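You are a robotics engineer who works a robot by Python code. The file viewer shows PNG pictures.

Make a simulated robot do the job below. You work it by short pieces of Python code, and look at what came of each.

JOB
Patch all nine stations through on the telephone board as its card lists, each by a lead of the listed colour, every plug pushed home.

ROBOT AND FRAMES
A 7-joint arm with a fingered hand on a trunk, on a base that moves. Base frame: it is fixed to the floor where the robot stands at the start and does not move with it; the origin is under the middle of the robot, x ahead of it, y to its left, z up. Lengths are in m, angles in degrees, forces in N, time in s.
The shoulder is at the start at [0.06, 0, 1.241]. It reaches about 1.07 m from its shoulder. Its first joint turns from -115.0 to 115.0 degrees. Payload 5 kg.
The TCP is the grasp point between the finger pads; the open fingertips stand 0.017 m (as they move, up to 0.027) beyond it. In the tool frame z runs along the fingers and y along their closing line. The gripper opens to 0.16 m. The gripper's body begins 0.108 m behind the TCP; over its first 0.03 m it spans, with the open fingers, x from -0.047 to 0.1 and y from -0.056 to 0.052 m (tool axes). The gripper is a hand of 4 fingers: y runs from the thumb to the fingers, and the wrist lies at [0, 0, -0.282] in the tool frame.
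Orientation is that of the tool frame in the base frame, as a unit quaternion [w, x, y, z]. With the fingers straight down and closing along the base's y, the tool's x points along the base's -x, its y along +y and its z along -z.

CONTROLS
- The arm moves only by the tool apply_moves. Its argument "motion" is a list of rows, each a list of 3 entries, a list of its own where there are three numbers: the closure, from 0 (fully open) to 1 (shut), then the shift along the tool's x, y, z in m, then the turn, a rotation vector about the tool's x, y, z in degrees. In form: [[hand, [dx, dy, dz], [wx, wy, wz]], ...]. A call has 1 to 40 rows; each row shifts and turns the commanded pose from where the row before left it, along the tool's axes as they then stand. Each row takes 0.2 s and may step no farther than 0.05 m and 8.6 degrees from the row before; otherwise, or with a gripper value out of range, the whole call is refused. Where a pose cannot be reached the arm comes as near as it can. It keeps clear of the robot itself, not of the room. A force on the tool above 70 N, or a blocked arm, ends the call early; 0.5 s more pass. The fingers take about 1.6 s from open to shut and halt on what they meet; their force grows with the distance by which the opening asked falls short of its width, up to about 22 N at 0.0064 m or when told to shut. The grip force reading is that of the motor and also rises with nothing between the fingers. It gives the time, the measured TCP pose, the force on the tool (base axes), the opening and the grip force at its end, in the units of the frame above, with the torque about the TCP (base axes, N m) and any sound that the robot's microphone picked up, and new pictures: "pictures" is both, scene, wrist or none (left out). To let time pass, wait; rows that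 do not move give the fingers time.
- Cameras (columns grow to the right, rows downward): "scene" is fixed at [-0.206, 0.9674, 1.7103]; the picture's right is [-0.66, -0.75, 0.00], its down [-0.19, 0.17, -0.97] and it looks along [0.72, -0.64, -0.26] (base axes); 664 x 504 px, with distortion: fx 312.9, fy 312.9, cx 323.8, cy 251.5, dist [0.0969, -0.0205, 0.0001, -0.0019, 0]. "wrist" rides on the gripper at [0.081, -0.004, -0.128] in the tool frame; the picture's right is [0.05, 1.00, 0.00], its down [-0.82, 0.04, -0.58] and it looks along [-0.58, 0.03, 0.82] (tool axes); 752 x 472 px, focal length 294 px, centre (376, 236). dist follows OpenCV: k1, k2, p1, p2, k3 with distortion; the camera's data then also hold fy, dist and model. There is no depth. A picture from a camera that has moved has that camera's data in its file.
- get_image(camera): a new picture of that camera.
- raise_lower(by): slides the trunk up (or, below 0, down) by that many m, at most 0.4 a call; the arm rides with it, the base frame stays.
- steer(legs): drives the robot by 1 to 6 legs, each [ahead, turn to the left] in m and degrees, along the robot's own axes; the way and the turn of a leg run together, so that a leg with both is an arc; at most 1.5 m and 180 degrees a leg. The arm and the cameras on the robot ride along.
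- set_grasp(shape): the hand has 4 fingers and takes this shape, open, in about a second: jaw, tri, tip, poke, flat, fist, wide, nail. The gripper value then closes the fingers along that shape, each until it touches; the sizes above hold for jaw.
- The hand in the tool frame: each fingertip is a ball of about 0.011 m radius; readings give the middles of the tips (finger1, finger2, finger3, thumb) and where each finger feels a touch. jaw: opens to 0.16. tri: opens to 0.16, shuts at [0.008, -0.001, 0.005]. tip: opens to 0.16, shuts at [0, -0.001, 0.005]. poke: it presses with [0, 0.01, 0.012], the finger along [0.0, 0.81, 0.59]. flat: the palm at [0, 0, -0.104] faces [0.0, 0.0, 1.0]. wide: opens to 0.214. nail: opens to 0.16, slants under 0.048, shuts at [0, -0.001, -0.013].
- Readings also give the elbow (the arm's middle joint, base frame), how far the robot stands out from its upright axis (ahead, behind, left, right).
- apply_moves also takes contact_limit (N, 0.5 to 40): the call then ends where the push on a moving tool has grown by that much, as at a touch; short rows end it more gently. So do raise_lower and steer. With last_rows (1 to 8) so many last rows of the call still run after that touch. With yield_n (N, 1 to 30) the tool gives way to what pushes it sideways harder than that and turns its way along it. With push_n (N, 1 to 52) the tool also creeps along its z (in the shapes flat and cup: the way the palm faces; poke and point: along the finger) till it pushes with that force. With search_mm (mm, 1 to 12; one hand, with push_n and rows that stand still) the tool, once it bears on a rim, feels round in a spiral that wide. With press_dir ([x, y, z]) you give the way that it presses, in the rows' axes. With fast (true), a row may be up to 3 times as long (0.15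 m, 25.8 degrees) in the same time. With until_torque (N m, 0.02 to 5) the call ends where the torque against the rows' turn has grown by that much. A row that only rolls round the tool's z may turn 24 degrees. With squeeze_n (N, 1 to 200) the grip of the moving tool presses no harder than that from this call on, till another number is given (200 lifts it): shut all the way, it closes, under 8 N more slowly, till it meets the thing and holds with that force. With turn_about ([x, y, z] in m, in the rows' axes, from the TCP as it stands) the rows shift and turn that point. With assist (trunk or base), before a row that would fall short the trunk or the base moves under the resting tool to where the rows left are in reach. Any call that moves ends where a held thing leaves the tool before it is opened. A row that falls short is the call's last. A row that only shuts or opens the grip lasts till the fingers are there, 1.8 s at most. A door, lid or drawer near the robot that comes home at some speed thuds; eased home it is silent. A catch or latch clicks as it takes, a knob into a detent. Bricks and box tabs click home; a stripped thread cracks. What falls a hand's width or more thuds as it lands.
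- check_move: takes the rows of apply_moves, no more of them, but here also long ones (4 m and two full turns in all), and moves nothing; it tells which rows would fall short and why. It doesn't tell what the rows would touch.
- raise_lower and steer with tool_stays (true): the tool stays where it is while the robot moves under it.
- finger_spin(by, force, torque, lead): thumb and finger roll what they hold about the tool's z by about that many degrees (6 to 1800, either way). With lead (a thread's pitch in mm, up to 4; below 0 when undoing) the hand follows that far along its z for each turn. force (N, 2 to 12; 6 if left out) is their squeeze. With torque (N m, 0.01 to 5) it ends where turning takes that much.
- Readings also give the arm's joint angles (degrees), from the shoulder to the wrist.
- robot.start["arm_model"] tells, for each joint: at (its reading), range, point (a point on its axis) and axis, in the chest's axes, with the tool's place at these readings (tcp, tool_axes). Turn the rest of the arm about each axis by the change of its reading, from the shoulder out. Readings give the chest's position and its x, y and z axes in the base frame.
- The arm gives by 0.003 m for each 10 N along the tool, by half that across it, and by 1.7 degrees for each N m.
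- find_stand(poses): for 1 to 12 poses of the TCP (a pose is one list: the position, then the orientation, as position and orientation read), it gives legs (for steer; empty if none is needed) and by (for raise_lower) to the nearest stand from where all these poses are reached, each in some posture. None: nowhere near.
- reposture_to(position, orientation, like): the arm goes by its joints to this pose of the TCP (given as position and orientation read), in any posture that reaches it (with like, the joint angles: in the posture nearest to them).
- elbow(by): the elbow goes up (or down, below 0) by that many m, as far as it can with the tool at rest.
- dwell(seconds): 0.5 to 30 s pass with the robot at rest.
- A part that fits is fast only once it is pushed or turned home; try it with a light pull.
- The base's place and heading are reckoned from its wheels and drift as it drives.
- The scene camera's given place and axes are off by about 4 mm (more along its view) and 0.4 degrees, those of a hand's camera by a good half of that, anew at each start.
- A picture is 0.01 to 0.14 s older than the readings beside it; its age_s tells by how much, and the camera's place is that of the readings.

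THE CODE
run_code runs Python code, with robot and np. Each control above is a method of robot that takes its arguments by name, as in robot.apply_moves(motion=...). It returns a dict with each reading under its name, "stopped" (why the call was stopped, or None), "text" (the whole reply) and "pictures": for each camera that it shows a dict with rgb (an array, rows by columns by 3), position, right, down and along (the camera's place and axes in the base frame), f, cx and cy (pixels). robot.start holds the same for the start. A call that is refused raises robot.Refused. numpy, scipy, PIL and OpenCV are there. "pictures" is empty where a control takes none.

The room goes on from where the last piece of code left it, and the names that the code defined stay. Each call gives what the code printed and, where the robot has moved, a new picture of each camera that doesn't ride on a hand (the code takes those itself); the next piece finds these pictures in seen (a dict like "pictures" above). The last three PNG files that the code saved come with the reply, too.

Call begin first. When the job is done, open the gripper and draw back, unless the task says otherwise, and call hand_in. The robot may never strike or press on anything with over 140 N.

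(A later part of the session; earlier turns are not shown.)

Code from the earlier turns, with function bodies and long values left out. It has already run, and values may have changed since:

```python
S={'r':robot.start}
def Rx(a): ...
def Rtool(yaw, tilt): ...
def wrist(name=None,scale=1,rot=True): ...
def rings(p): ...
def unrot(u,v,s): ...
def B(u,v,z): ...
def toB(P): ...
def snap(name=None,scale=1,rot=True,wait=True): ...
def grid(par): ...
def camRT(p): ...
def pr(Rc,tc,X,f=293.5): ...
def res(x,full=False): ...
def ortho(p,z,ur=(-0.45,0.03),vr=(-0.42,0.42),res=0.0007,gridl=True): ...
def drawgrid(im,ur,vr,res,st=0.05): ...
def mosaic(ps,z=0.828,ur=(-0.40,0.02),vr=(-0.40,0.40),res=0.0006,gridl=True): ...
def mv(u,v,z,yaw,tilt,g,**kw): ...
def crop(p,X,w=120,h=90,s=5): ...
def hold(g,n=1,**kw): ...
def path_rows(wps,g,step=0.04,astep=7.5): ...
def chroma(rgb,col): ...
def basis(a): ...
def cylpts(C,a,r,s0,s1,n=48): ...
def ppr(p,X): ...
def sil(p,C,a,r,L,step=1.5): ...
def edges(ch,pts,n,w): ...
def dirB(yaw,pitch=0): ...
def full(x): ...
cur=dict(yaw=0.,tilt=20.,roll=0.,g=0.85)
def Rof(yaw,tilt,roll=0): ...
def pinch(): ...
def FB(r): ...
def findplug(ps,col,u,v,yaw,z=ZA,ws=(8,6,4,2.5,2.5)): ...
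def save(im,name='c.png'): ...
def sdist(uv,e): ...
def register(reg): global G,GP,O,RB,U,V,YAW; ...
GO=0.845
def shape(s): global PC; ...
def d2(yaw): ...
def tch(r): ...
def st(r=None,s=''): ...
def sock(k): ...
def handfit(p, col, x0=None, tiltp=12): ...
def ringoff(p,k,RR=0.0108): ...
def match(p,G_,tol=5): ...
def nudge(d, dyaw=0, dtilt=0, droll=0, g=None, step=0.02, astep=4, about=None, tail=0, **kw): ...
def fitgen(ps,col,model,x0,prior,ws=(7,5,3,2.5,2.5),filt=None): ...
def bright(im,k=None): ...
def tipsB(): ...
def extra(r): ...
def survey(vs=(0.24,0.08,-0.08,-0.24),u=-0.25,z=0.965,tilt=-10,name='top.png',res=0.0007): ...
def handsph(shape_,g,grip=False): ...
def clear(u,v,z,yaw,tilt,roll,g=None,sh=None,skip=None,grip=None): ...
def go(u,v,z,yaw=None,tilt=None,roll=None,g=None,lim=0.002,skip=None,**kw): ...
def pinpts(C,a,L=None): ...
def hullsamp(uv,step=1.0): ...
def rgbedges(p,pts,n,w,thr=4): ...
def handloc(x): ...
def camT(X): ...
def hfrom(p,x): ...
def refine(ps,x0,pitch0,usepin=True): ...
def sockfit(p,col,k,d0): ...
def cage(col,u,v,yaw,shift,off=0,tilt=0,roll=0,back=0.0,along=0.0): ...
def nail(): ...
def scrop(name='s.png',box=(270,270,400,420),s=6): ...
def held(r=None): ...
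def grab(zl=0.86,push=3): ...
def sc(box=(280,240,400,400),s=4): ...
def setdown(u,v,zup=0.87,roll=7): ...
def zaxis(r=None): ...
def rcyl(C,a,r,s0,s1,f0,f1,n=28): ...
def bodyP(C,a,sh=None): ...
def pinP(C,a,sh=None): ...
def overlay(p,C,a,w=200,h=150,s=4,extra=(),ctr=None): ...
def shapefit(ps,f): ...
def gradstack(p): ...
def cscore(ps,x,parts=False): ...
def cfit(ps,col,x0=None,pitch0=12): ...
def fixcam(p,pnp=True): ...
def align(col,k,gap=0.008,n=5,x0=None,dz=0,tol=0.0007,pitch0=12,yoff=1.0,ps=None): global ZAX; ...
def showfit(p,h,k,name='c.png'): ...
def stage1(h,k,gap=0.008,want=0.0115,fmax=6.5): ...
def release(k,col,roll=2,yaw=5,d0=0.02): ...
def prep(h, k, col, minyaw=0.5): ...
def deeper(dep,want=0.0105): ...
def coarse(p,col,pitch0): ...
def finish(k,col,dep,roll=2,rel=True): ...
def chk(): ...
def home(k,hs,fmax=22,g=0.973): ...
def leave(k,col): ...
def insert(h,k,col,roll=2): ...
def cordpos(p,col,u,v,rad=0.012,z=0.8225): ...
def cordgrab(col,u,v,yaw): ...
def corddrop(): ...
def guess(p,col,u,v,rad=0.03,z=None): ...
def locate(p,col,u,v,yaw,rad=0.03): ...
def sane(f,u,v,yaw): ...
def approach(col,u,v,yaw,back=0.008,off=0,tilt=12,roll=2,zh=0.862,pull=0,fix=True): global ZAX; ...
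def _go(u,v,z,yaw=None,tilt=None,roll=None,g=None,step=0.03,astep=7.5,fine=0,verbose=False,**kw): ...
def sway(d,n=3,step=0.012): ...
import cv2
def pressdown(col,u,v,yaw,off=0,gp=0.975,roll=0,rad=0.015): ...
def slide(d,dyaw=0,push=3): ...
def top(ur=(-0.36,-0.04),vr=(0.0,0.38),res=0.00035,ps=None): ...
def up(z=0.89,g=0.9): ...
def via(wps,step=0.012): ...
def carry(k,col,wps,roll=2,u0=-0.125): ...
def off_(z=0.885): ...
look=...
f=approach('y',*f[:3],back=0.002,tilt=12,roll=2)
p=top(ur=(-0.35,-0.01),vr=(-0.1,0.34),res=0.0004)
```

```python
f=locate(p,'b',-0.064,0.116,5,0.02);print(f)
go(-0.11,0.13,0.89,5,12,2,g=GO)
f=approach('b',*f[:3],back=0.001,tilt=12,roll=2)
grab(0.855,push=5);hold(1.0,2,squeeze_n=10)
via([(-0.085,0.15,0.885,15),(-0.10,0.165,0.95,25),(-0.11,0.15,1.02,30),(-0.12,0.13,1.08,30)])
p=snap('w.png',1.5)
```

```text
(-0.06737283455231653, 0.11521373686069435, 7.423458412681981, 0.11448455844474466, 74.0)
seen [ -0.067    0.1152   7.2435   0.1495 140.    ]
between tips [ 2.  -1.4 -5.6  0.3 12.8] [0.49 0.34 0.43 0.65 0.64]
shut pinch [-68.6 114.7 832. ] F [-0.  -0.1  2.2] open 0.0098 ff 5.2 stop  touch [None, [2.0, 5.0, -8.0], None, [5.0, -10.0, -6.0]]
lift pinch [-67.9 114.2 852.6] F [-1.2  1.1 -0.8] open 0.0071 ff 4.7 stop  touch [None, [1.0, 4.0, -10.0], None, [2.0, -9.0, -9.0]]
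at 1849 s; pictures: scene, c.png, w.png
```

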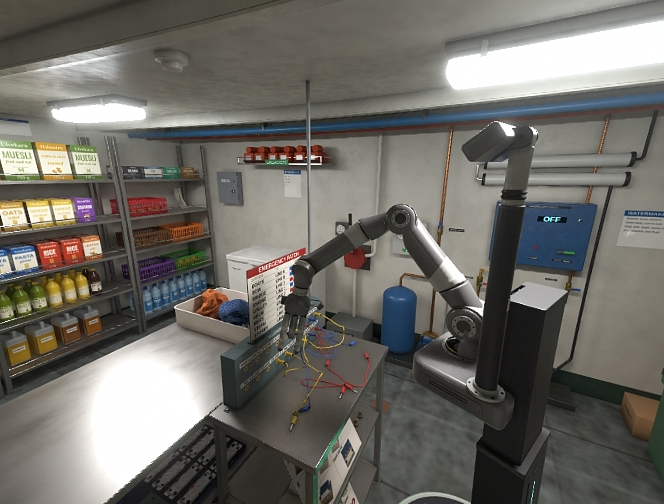

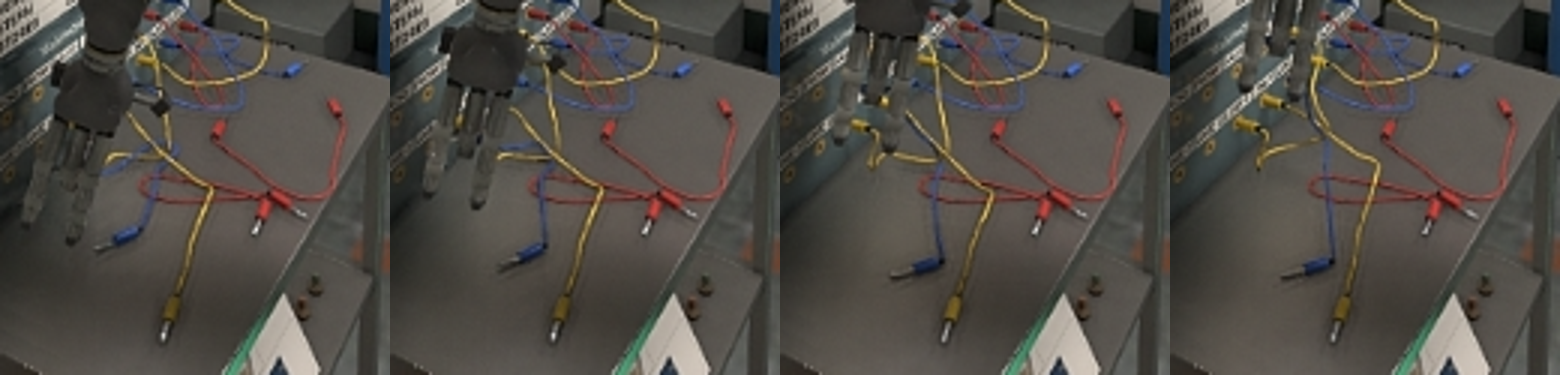

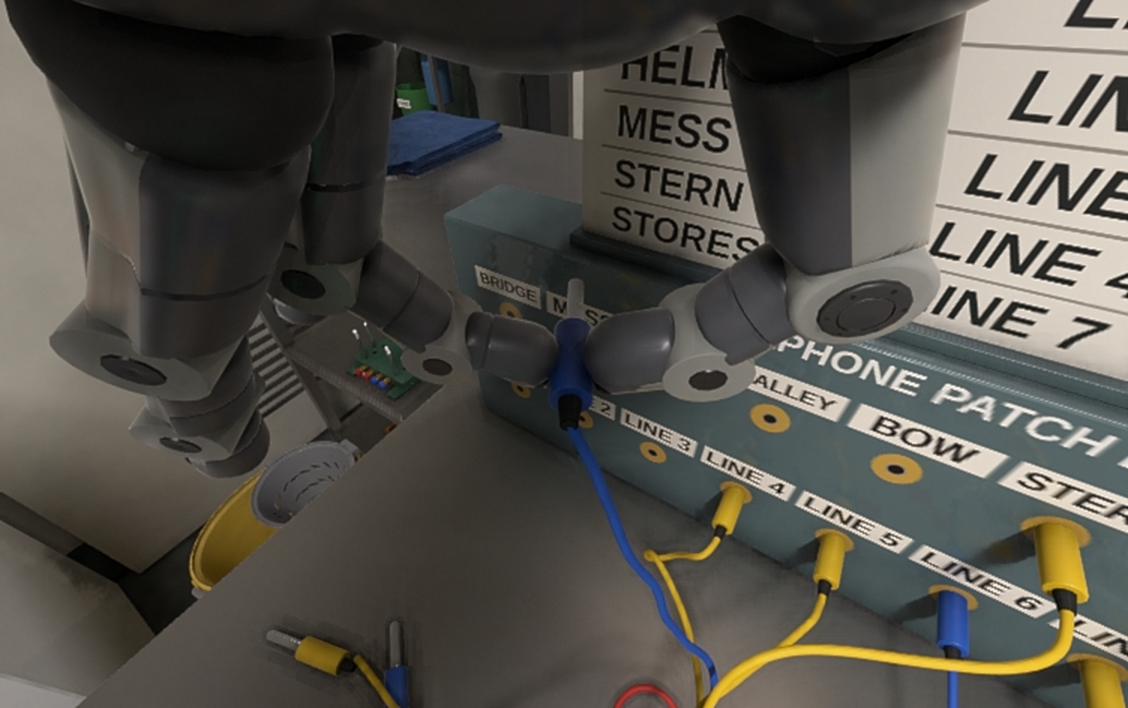

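```python
def via(wps,step=0.012,box=(255,300,385,445),s=3,cl=3):
    ims=[]
    for w in wps:
        r=go(*w,step=step,astep=4,contact_limit=cl)
        ims.append(sc(box,s))
        if r['stopped'] or not held(): st(r);save(np.hstack(ims),'c.png');raise RuntimeError('via stopped')
    save(np.hstack(ims),'c.png');st()
via([(-0.12,0.08,1.125,20),(-0.12,0.04,1.17,15),(-0.12,0.03,1.21,15)],s=4,cl=2)
p=snap('w.png',1.5)
```

```text
pinch [-121.4   30.1 1209.3] F [-0.3 -0.6 -0.1] open 0.005 ff 4.9 stop  touch [None, [-0.0, 4.0, -8.0], None, [1.0, -8.0, -8.0]]
at 1860 s; pictures: scene, c.png, w.png
```

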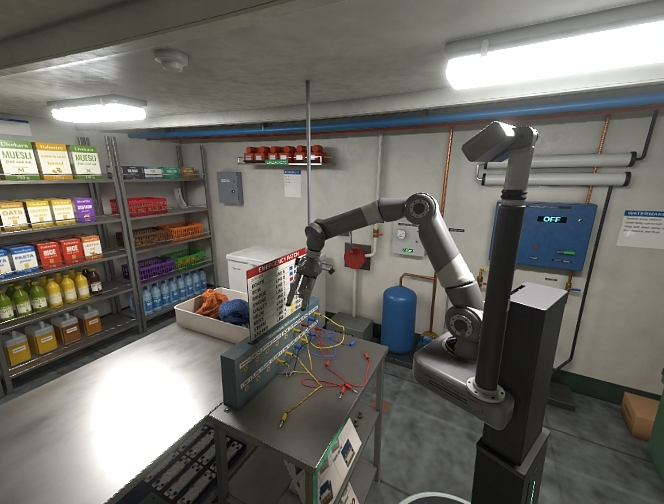

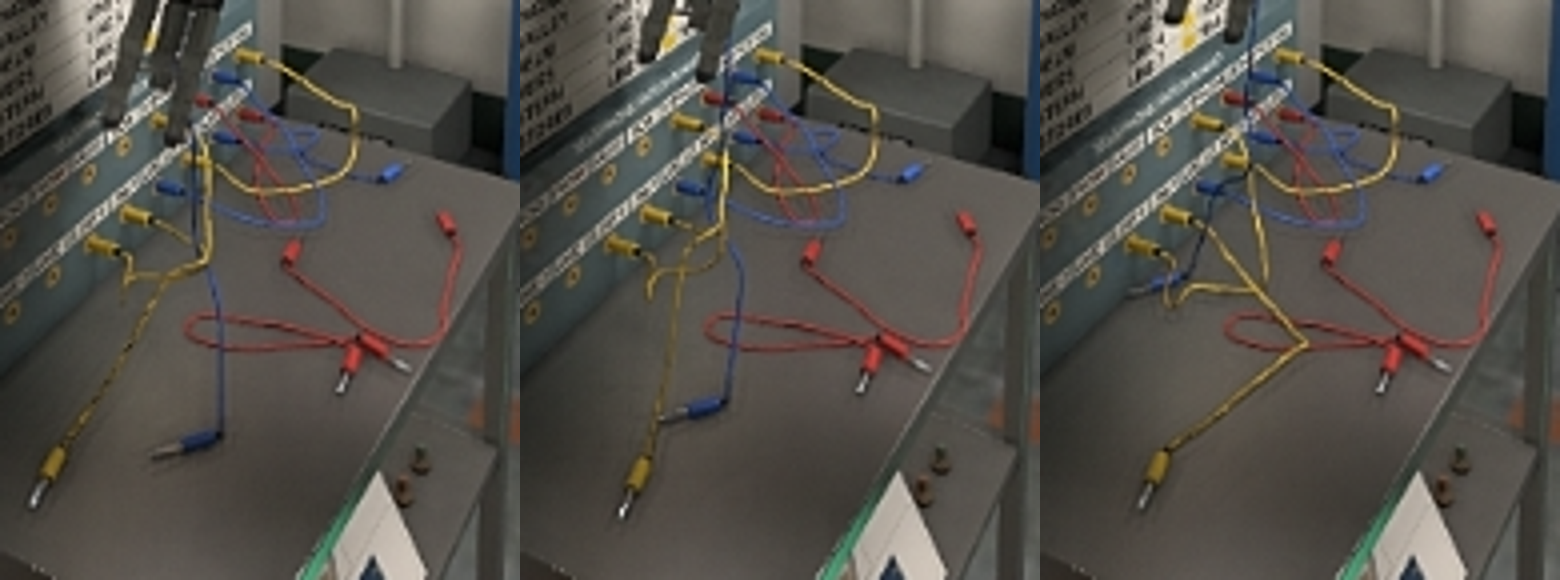

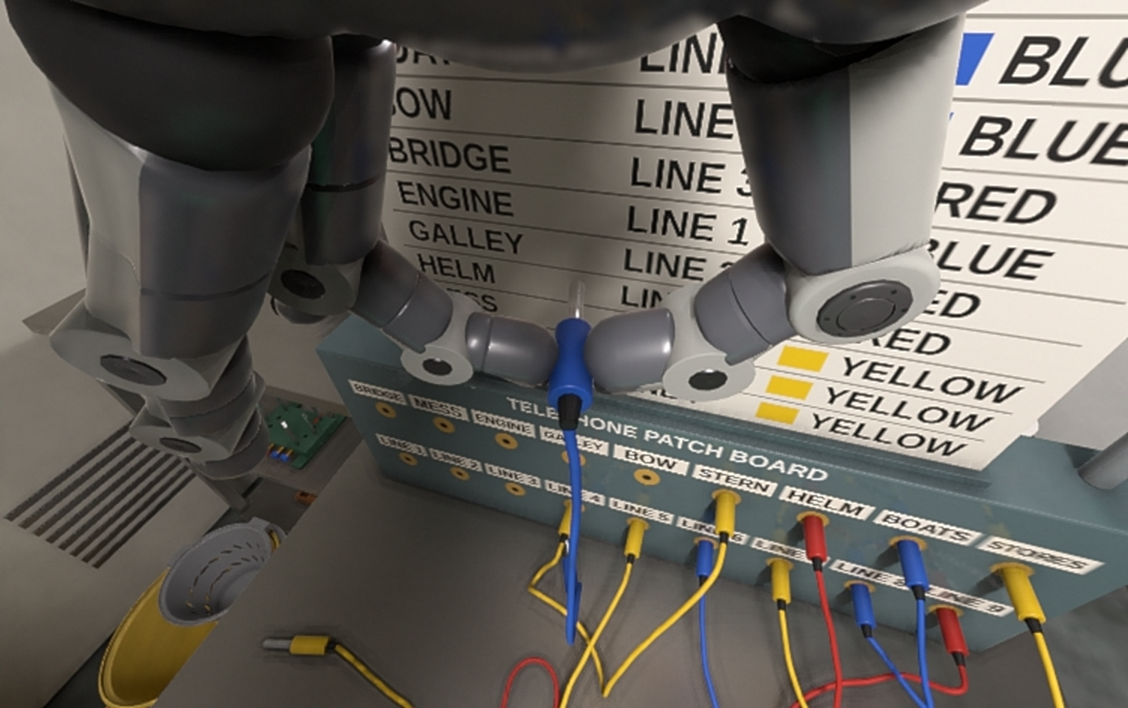

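```python
via([(-0.13,0.03,1.25,15),(-0.14,0.03,1.30,15),(-0.15,0.04,1.34,15)],s=4,cl=2)
p=snap('w.png',1.5)
```

```text
pinch [-151.5   38.5 1340.8] F [ 0.2  0.3 -0.3] open 0.0048 ff 4.5 stop  touch [None, [-6.0, 4.0, -2.0], None, [-7.0, -9.0, -2.0]]
at 1869 s; pictures: scene, c.png, w.png
```

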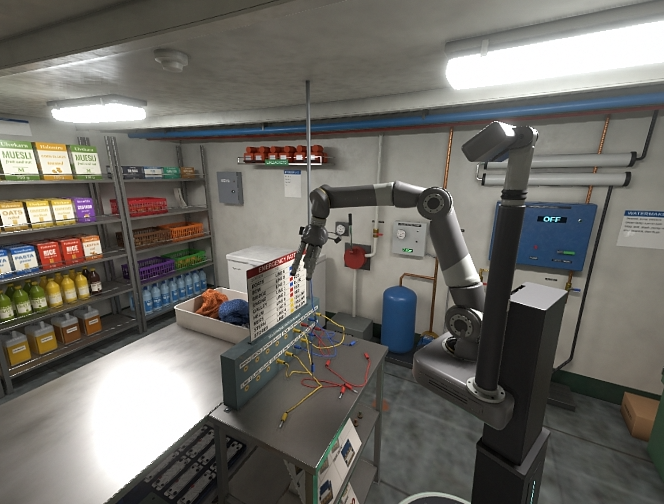

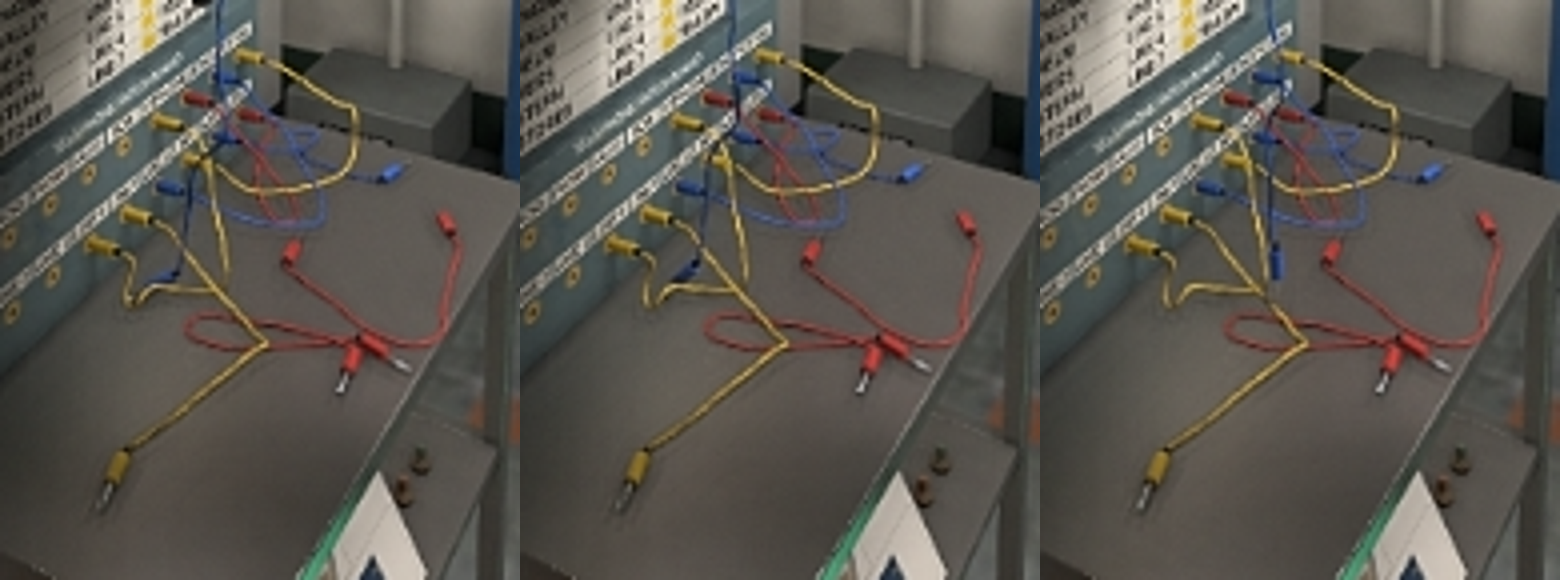

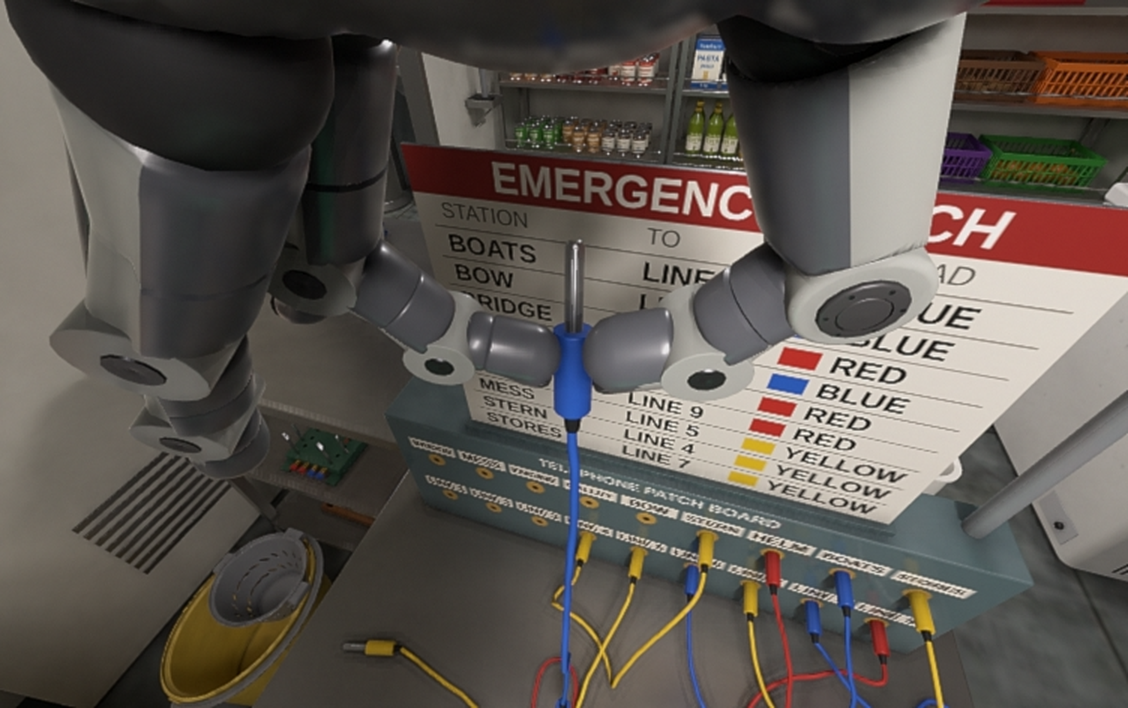

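```python
via([(-0.14,0.20,1.345,15),(-0.06,0.325,1.335,10),(-0.07,0.328,1.30,10),(-0.11,0.33,1.265,10)],s=3,box=(225,280,365,445),cl=2)
p=snap('w.png',1.2)
```

```text
pinch [-110.6  331.7 1265.7] F [-0.7 -0.1 -0.9] open 0.0048 ff 4.4 stop  touch [None, [-5.0, 4.0, -3.0], None, [-7.0, -9.0, -3.0]]
at 1891 s; pictures: scene, c.png, w.png
```

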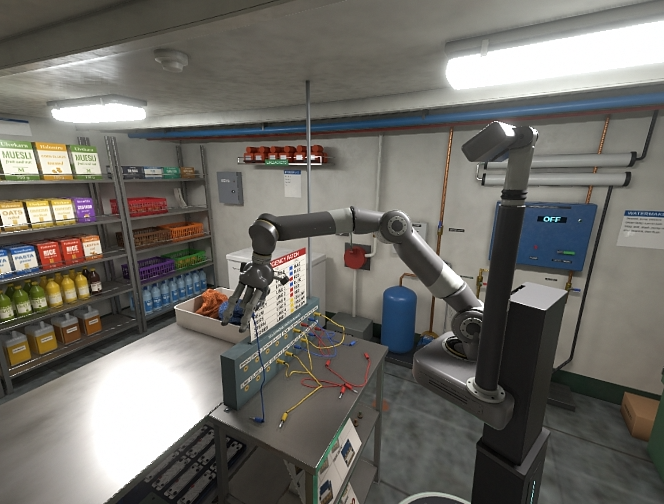

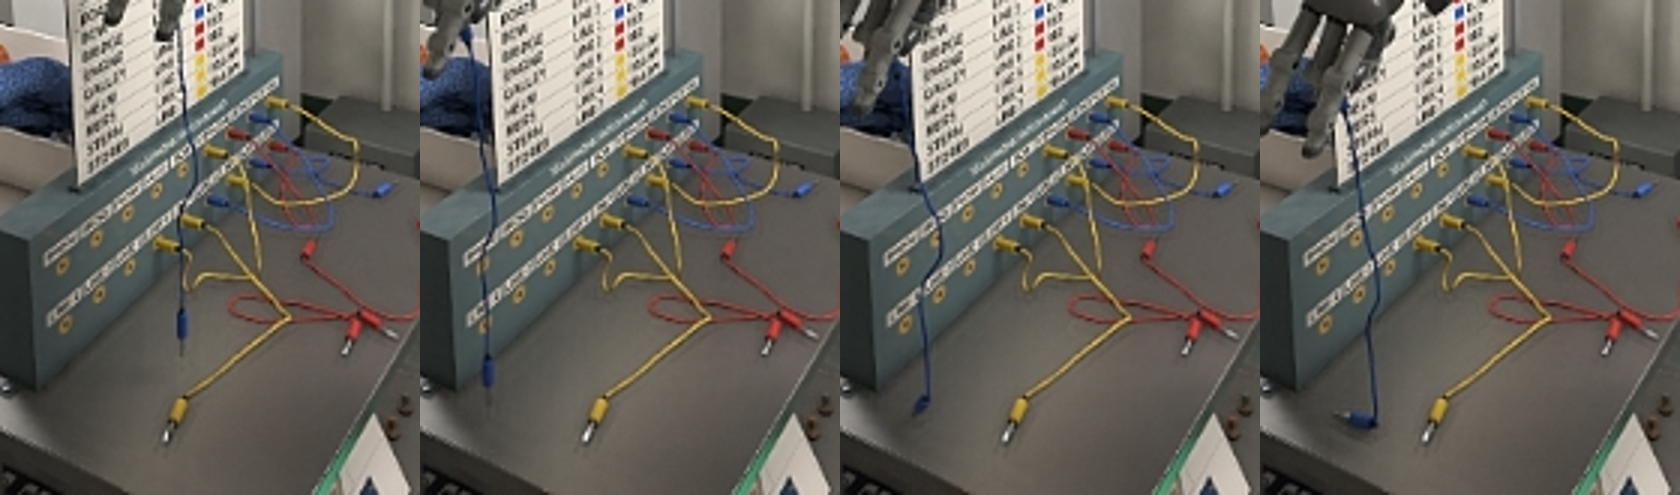

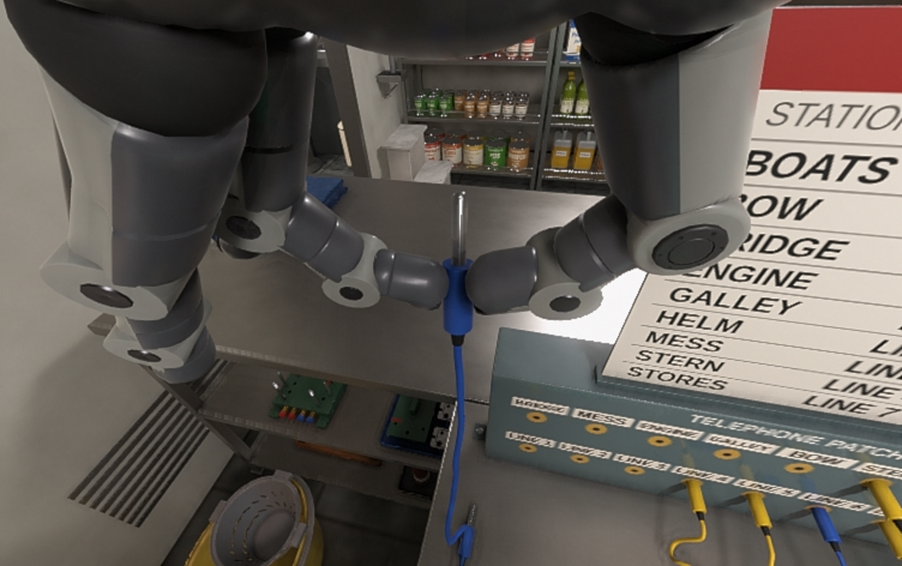

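```python
via([(-0.22,0.315,1.19,5),(-0.30,0.28,1.09,-15),(-0.315,0.21,0.99,-40),(-0.305,0.15,0.91,-55),(-0.30,0.135,0.875,-55)],s=2.4 if False else 2,box=(225,300,375,450),cl=2)
p=snap('w.png',1.2)
```

```text
pinch [-300.7  136.3  874.8] F [ 0.8 -0.4 -0.8] open 0.0048 ff 4.5 stop  touch [None, [-5.0, 4.0, -2.0], None, [-6.0, -10.0, -2.0]]
at 1915 s; pictures: scene, c.png, w.png
```

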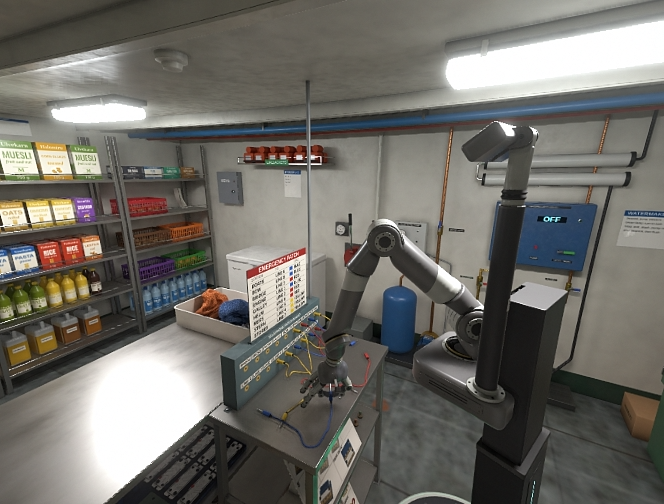

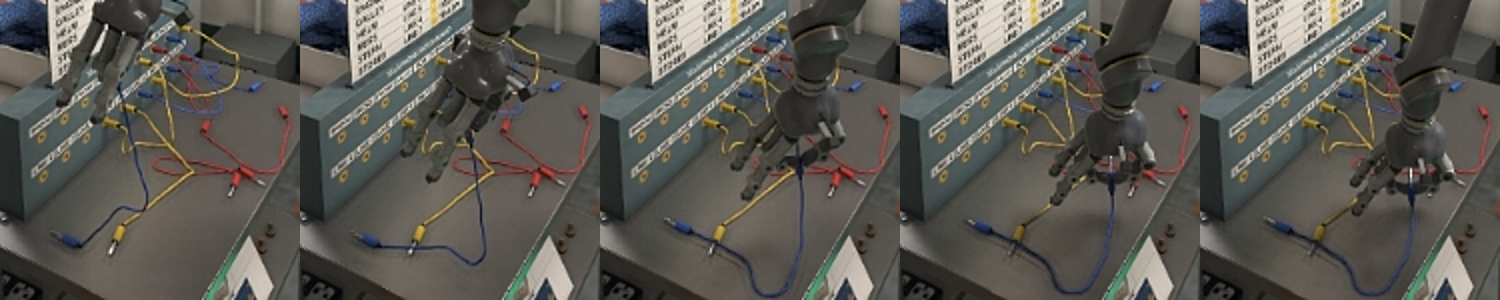

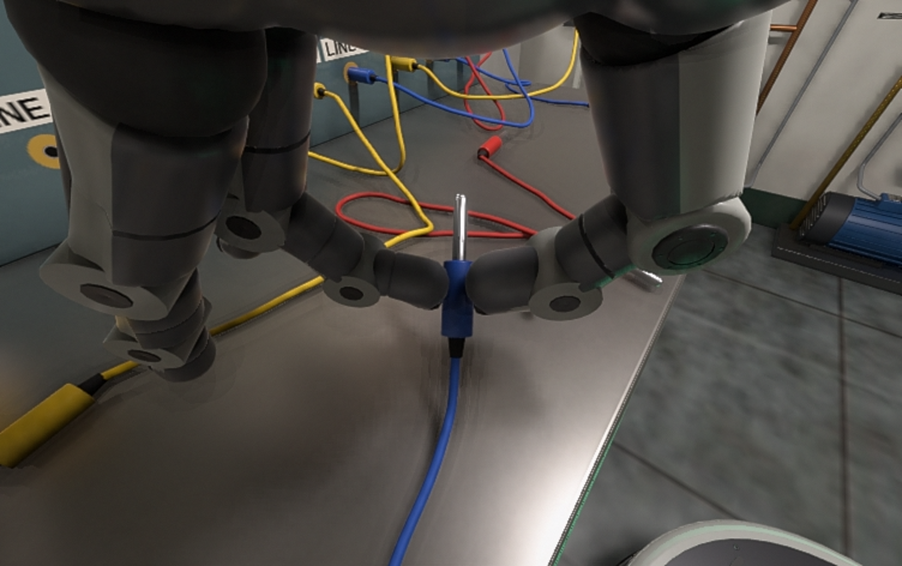

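```python
go(-0.295,0.135,0.853,tilt=0,roll=7,step=0.008)
r=go(-0.288,0.125,0.835,step=0.003,contact_limit=4);st(r)
hold(GO,3,squeeze_n=200);cur['g']=GO
u_,v_,z_=pinch();go(u_,v_,0.89,step=0.008)
go(-0.25,0.2,0.965,0,0,0)
sv=look(vs=(0.24,0.08,-0.08,-0.24),res=0.00055,u=-0.255)
```

```text
aerr 0.3 pinch [-288.5  126.   838. ] F [ 0.5 -0.5  0.5] open 0.0042 ff 7.5 stop stopped in row 7: the force on the tool changed by as much a touch [None, [-0.0, 3.0, -4.0], None, [-1.0, -10.0, -2.0]]
 pinch [-288.5  126.   838. ] F [ 0.5 -0.5  0.5] open 0.0042 ff 7.5 stop stopped in row 7: the force on the tool changed by as much a touch [None, [-0.0, 3.0, -4.0], None, [-1.0, -10.0, -2.0]]
at 1930 s; pictures: scene, top.png
```

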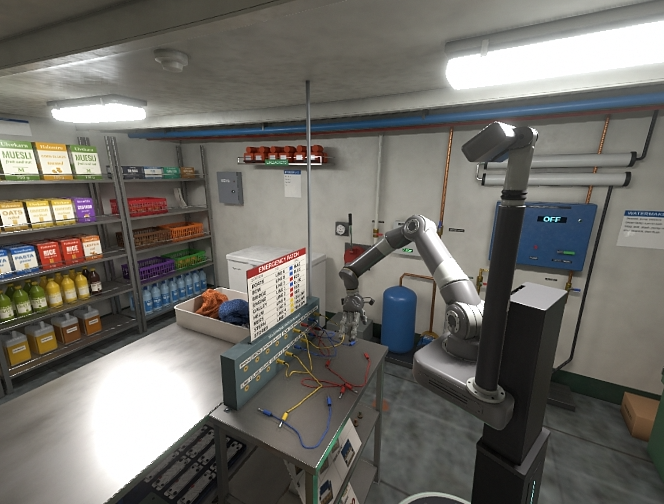

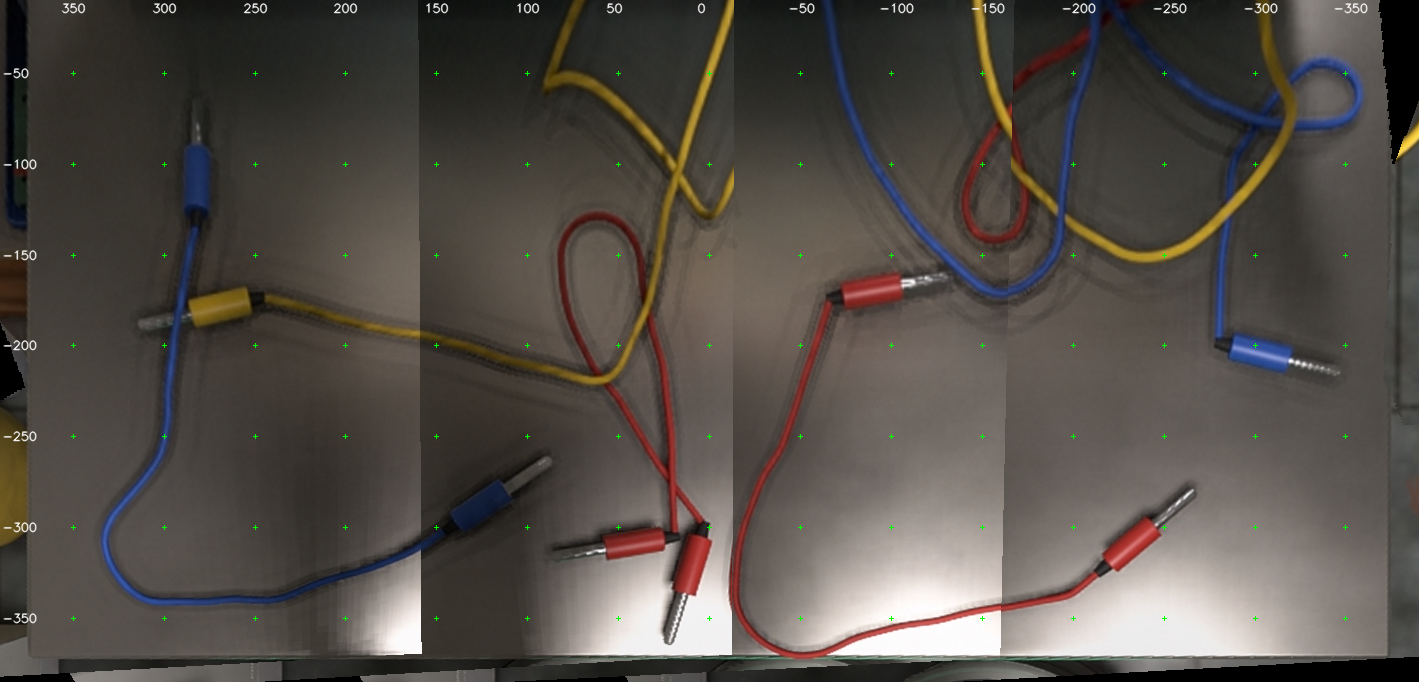

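```python
f=locate(sv[3],'b',-0.205,-0.302,-103,0.02);print(f)
go(-0.29,-0.27,0.97,-140,0,0,g=0.6);r=go(-0.27,-0.3,0.95,-283,0,2);print(np.round(r['joint angles']),r['elbow'])
save(sc((280,280,400,400),6),'d.png')
f=pressdown('b',*f[:3],off=-180,roll=7);hold(0.975,3,push_n=3)
slide(np.array([-0.258,-0.312])-f[:2],dyaw=-10);off_(0.9)
p=snap('w.png',1.2)
```

```text
(-0.20511239611578153, -0.3016289178644369, -103.90517572362491, 0.05897460344434513, 98.0)
[ -9.  48. -30.  97.  16.  53. 124.] [0.4932, 0.0253, 1.477]
seen [  -0.2044   -0.3007 -104.1488    0.2207  125.    ]
aerr 0.4 pinch [-203.9 -298.4  838.9] F [ 0.5 -0.2  1.7] open 0.0031 ff 0.1 stop stopped in row 8: the force on the tool changed by as much a touch [None, None, None, [0.0, -6.0, 12.0]]
on plug pinch [-203.9 -298.4  838.9] F [ 0.5 -0.2  1.7] open 0.0031 ff 0.1 stop stopped in row 8: the force on the tool changed by as much a touch [None, None, None, [0.0, -6.0, 12.0]]
slid pinch [-255.7 -310.6  839. ] F [ 1.2 -0.1  1.8] open 0.0042 ff 0.7 stop  touch [None, None, None, [-0.0, -7.0, 12.0]]
at 1957 s; pictures: scene, d.png, w.png
```

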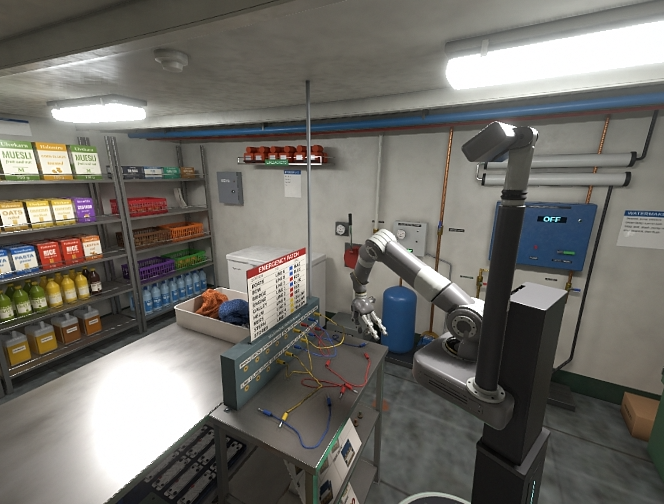

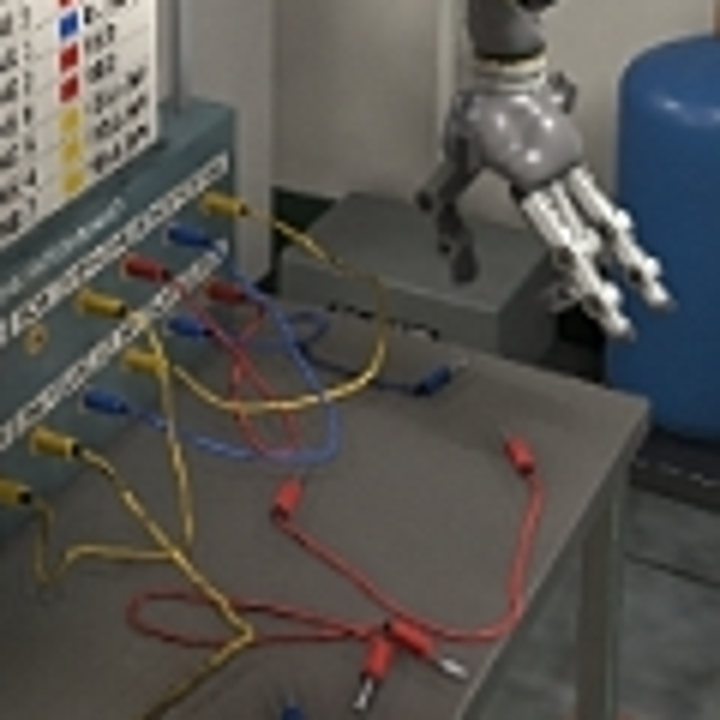

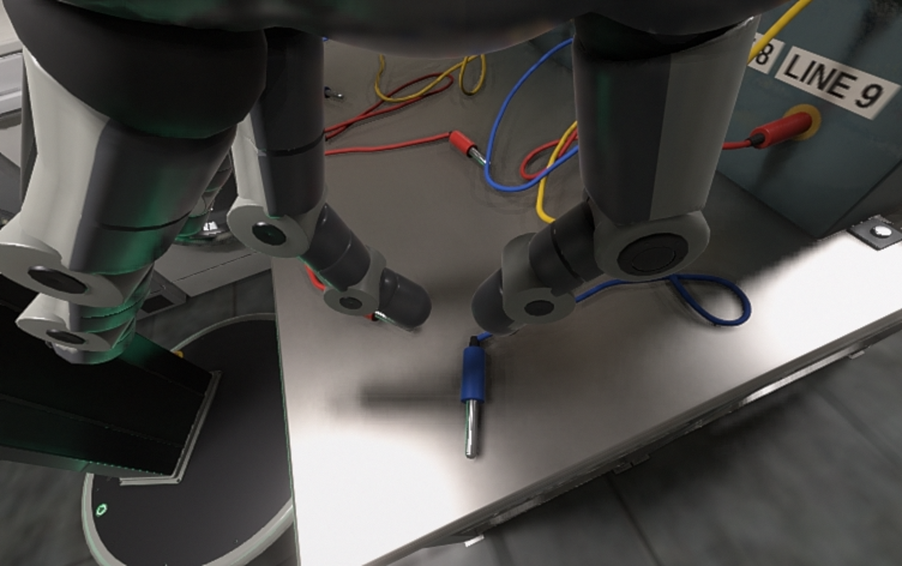

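```python
go(-0.27,-0.3,0.95,g=0.1)
p=top(ur=(-0.38,-0.01),vr=(-0.39,-0.05),res=0.0004);f=locate(p,'b',-0.252,-0.31,-115,0.025);print(f)
```

```text
(-0.25530215001012513, -0.3116571783230563, -114.40948418624114, 0.17351946482601924, 107.0)
at 1958 s; pictures: scene, top.png
```

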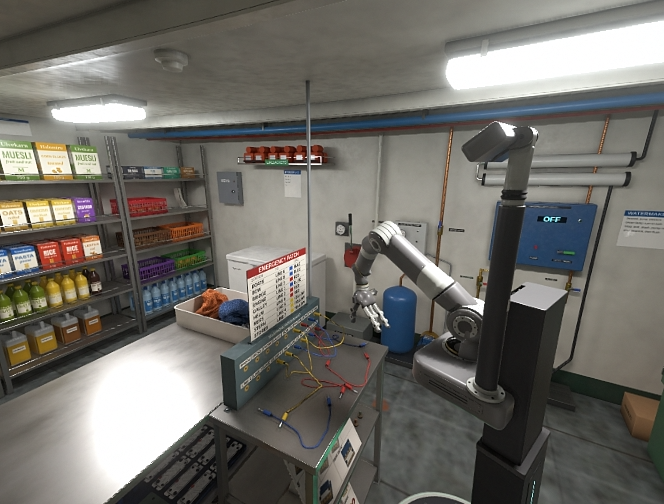

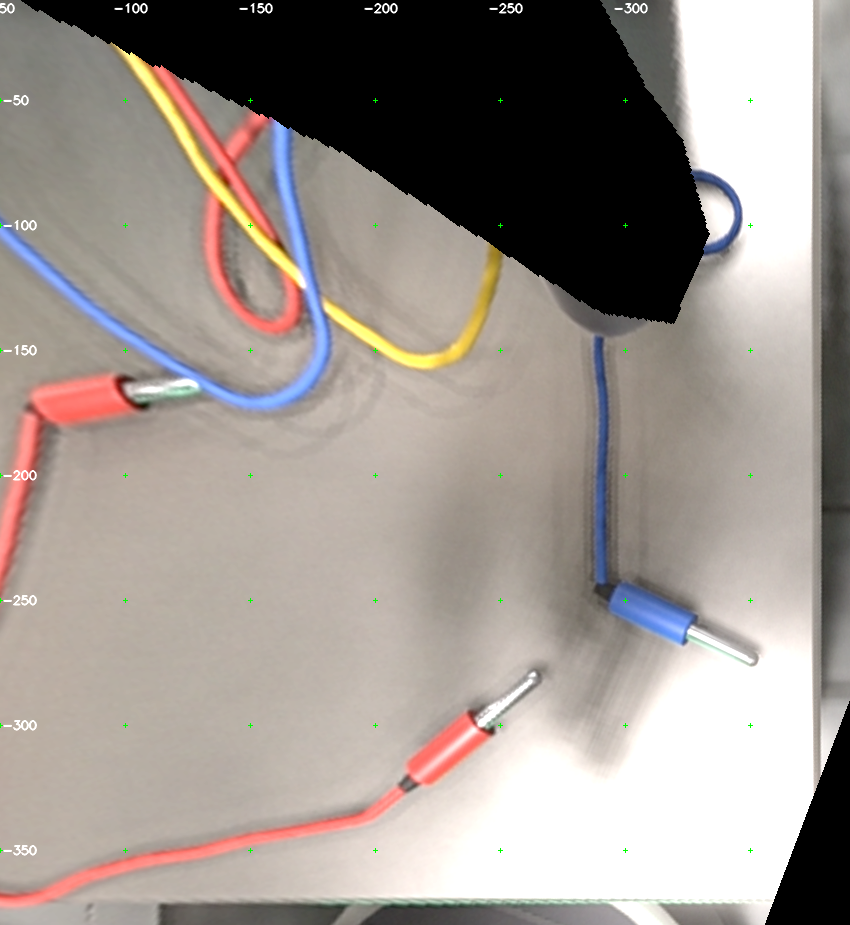

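```python
nail()
go(-0.28,-0.3,0.96,-114,12,2,g=GO)
f=approach('b',*f[:3],back=0.009)
grab(0.865,push=5);hold(1.0,2,squeeze_n=10)
via([(-0.29,-0.29,0.90,-120),(-0.33,-0.26,0.93,-130),(-0.37,-0.22,0.94,-130)],box=(280,290,400,400),s=4,cl=2)
```

```text
seen [  -0.257    -0.3117 -116.2884    0.309   132.    ]
between tips [ 9.  -3.5 -7.9  0.8 13.2] [0.5  0.48 0.36 0.39 0.53]
shut pinch [-250.2 -304.8  833.1] F [ 1.7 -1.1  4.7] open 0.0088 ff 4.5 stop  touch [[32.0, 120.0, -2.0], [2.0, 5.0, -11.0], None, [2.0, -9.0, -9.0]]
aerr 0.6 pinch [-251.4 -304.5  855.3] F [-0.7  0.5  0.2] open 0.0 ff 0.0 stop stopped in row 4: the held thing left the tool; the commande touch []
lift pinch [-251.4 -304.5  855.3] F [-0.7  0.5  0.2] open 0.0 ff 0.0 stop stopped in row 4: the held thing left the tool; the commande touch []
Traceback (most recent call last):
  File "code148", line 4, in <module>
    grab(0.865,push=5);hold(1.0,2,squeeze_n=10)
    ~~~~^^^^^^^^^^^^^^
  File "code61", line 13, in grab
    if not held(r): raise RuntimeError('not held')
                    ^^^^^^^^^^^^^^^^^^^^^^^^^^^^^^
RuntimeError: not held
at 1978 s; pictures: scene
```

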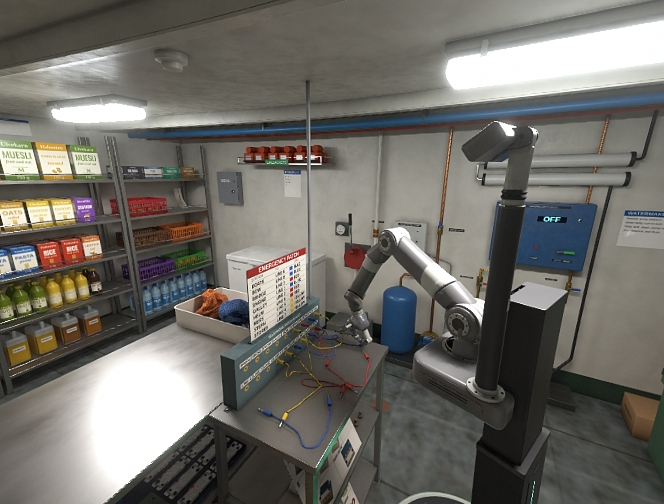

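```python
hold(GO,2,squeeze_n=200);cur['g']=GO
u_,v_,z_=pinch();go(u_,v_,0.872)
p=fixcam(snap('w.png',1.2));f=locate(p,'b',-0.255,-0.312,-115,0.03);print(f)
im=S['pp']['rgb'];save(cv2.resize(bright(im),None,fx=1.3,fy=1.3),'d.png')
```

```text
(-0.2558508159022418, -0.3173756793321306, -126.60947407180053, 0.22682456587112762, 128.0)
at 1981 s; pictures: scene, w.png, d.png
```

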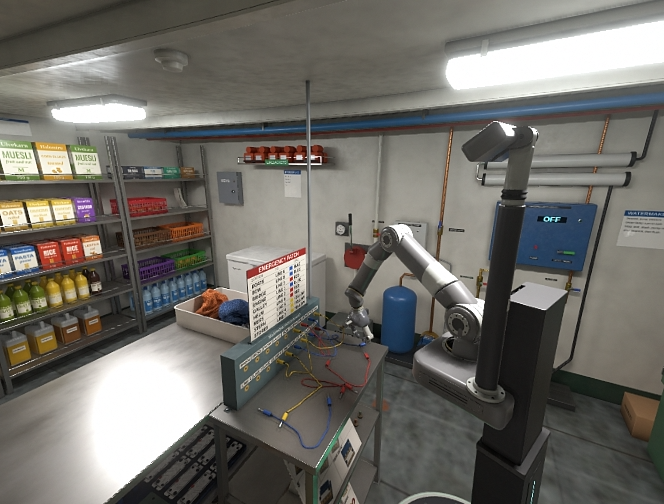

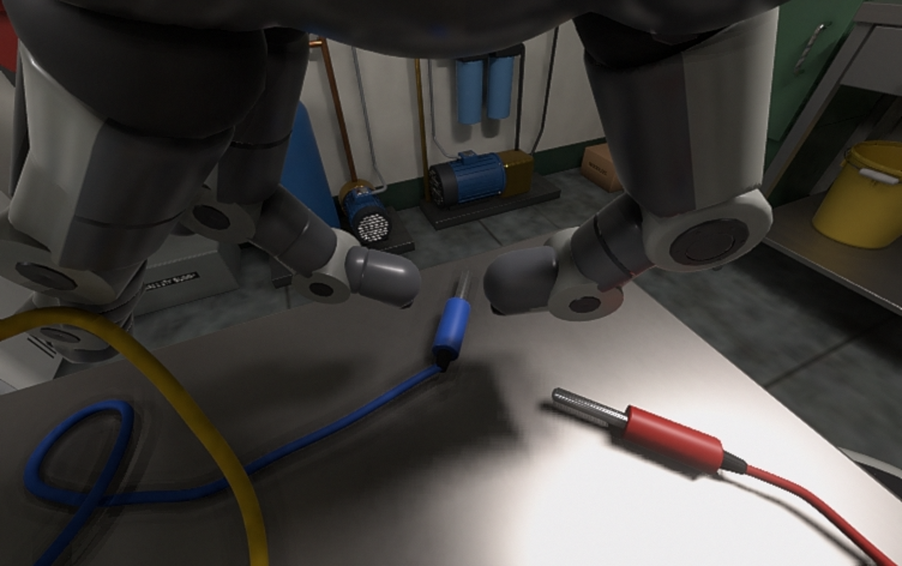

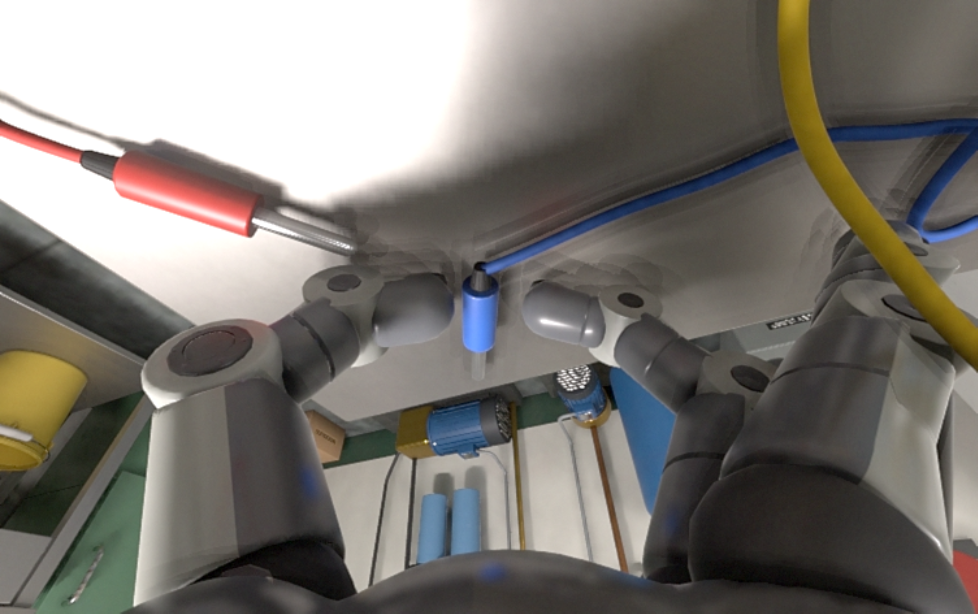

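```python
def grab(zl=0.86,push=5):
    for tr in range(3):
        r=hold(GO,5,push_n=push+tr*1.5,squeeze_n=200)
        r=hold(1.0,1,push_n=push+tr*1.5,squeeze_n=5);cur['g']=1.0
        for i in range(5):
            r=hold(1.0,2,push_n=push+tr*1.5)
            if r['finger_force']>4: break
        st(r,'shut')
        if pinch()[2]<0.8323: break
    u,v,z=pinch()
    r=go(u,v,zl,step=0.008);st(r,'lift')
    if not held(r): raise RuntimeError('not held')
    return r
f=approach('b',*f[:3],back=0.008,roll=3)
grab(0.865,push=5);hold(1.0,2,squeeze_n=10)
via([(-0.29,-0.29,0.90,-125),(-0.33,-0.26,0.93,-130),(-0.37,-0.22,0.94,-130)],box=(280,290,400,400),s=4,cl=2)
```

```text
seen [  -0.2558   -0.3189 -126.8876    0.2511  137.    ]
between tips [ 6.9 -2.9 -5.4  0.9 12.9] [0.49 0.44 0.37 0.18 0.46]
shut pinch [-252.2 -314.2  833.5] F [ 1.3 -0.4  4.6] open 0.008 ff 4.3 stop  touch [[32.0, 115.0, 0.0], [1.0, 4.0, -9.0], None, [1.0, -9.0, -10.0]]
shut pinch [-249.7 -314.   832. ] F [ 0.2 -0.5  7.2] open 0.0077 ff 5.0 stop  touch [[32.0, 116.0, 0.0], [-1.0, 2.0, -9.0], None, [4.0, -13.0, -8.0]]
lift pinch [-250.9 -314.9  861. ] F [ 0.5  0.3 -1.3] open 0.0078 ff 2.9 stop  touch [None, [1.0, 3.0, -9.0], None, [1.0, -10.0, -11.0]]
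 pinch [-368.6 -220.3  940.9] F [ 0.8  0.9 -1.3] open 0.0063 ff 4.1 stop  touch [None, [-0.0, 3.0, -8.0], None, [0.0, -10.0, -11.0]]
at 2007 s; pictures: scene, c.png
```

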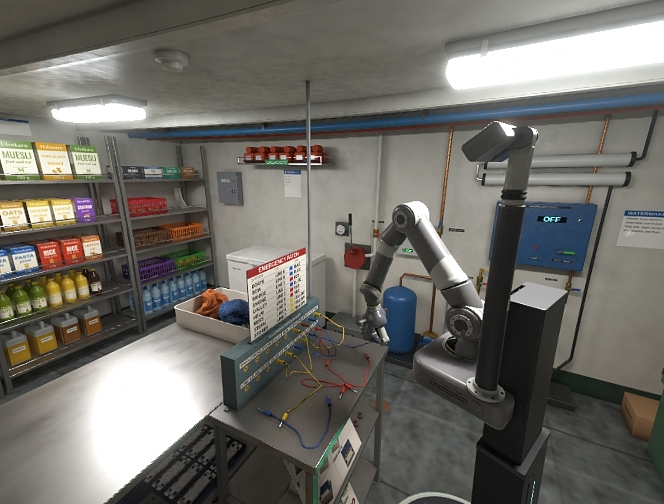

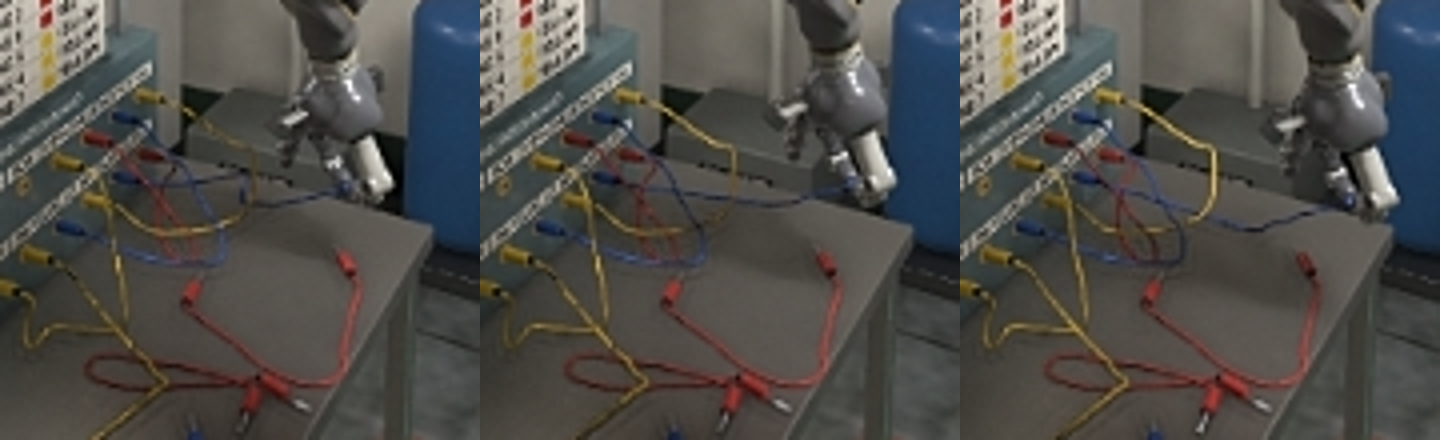

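```python
r=hold(1.0,3,squeeze_n=10);st(r)
via([(-0.33,-0.16,0.97,-80),(-0.26,-0.10,0.985,-35),(-0.19,-0.05,0.985,-5)],box=(280,290,400,400),s=4,cl=2)
p=snap('w.png',1.3)
```

```text
 pinch [-368.5 -219.9  940.7] F [-0.1 -0.1 -0.4] open 0.0063 ff 4.6 stop  touch [None, [-0.0, 3.0, -10.0], None, [1.0, -10.0, -10.0]]
 pinch [-190.8  -51.   984.4] F [ 0.2 -0.2  0. ] open 0.0057 ff 8.3 stop  touch [None, [-1.0, 4.0, -9.0], None, [1.0, -9.0, -10.0]]
at 2021 s; pictures: scene, c.png, w.png
```

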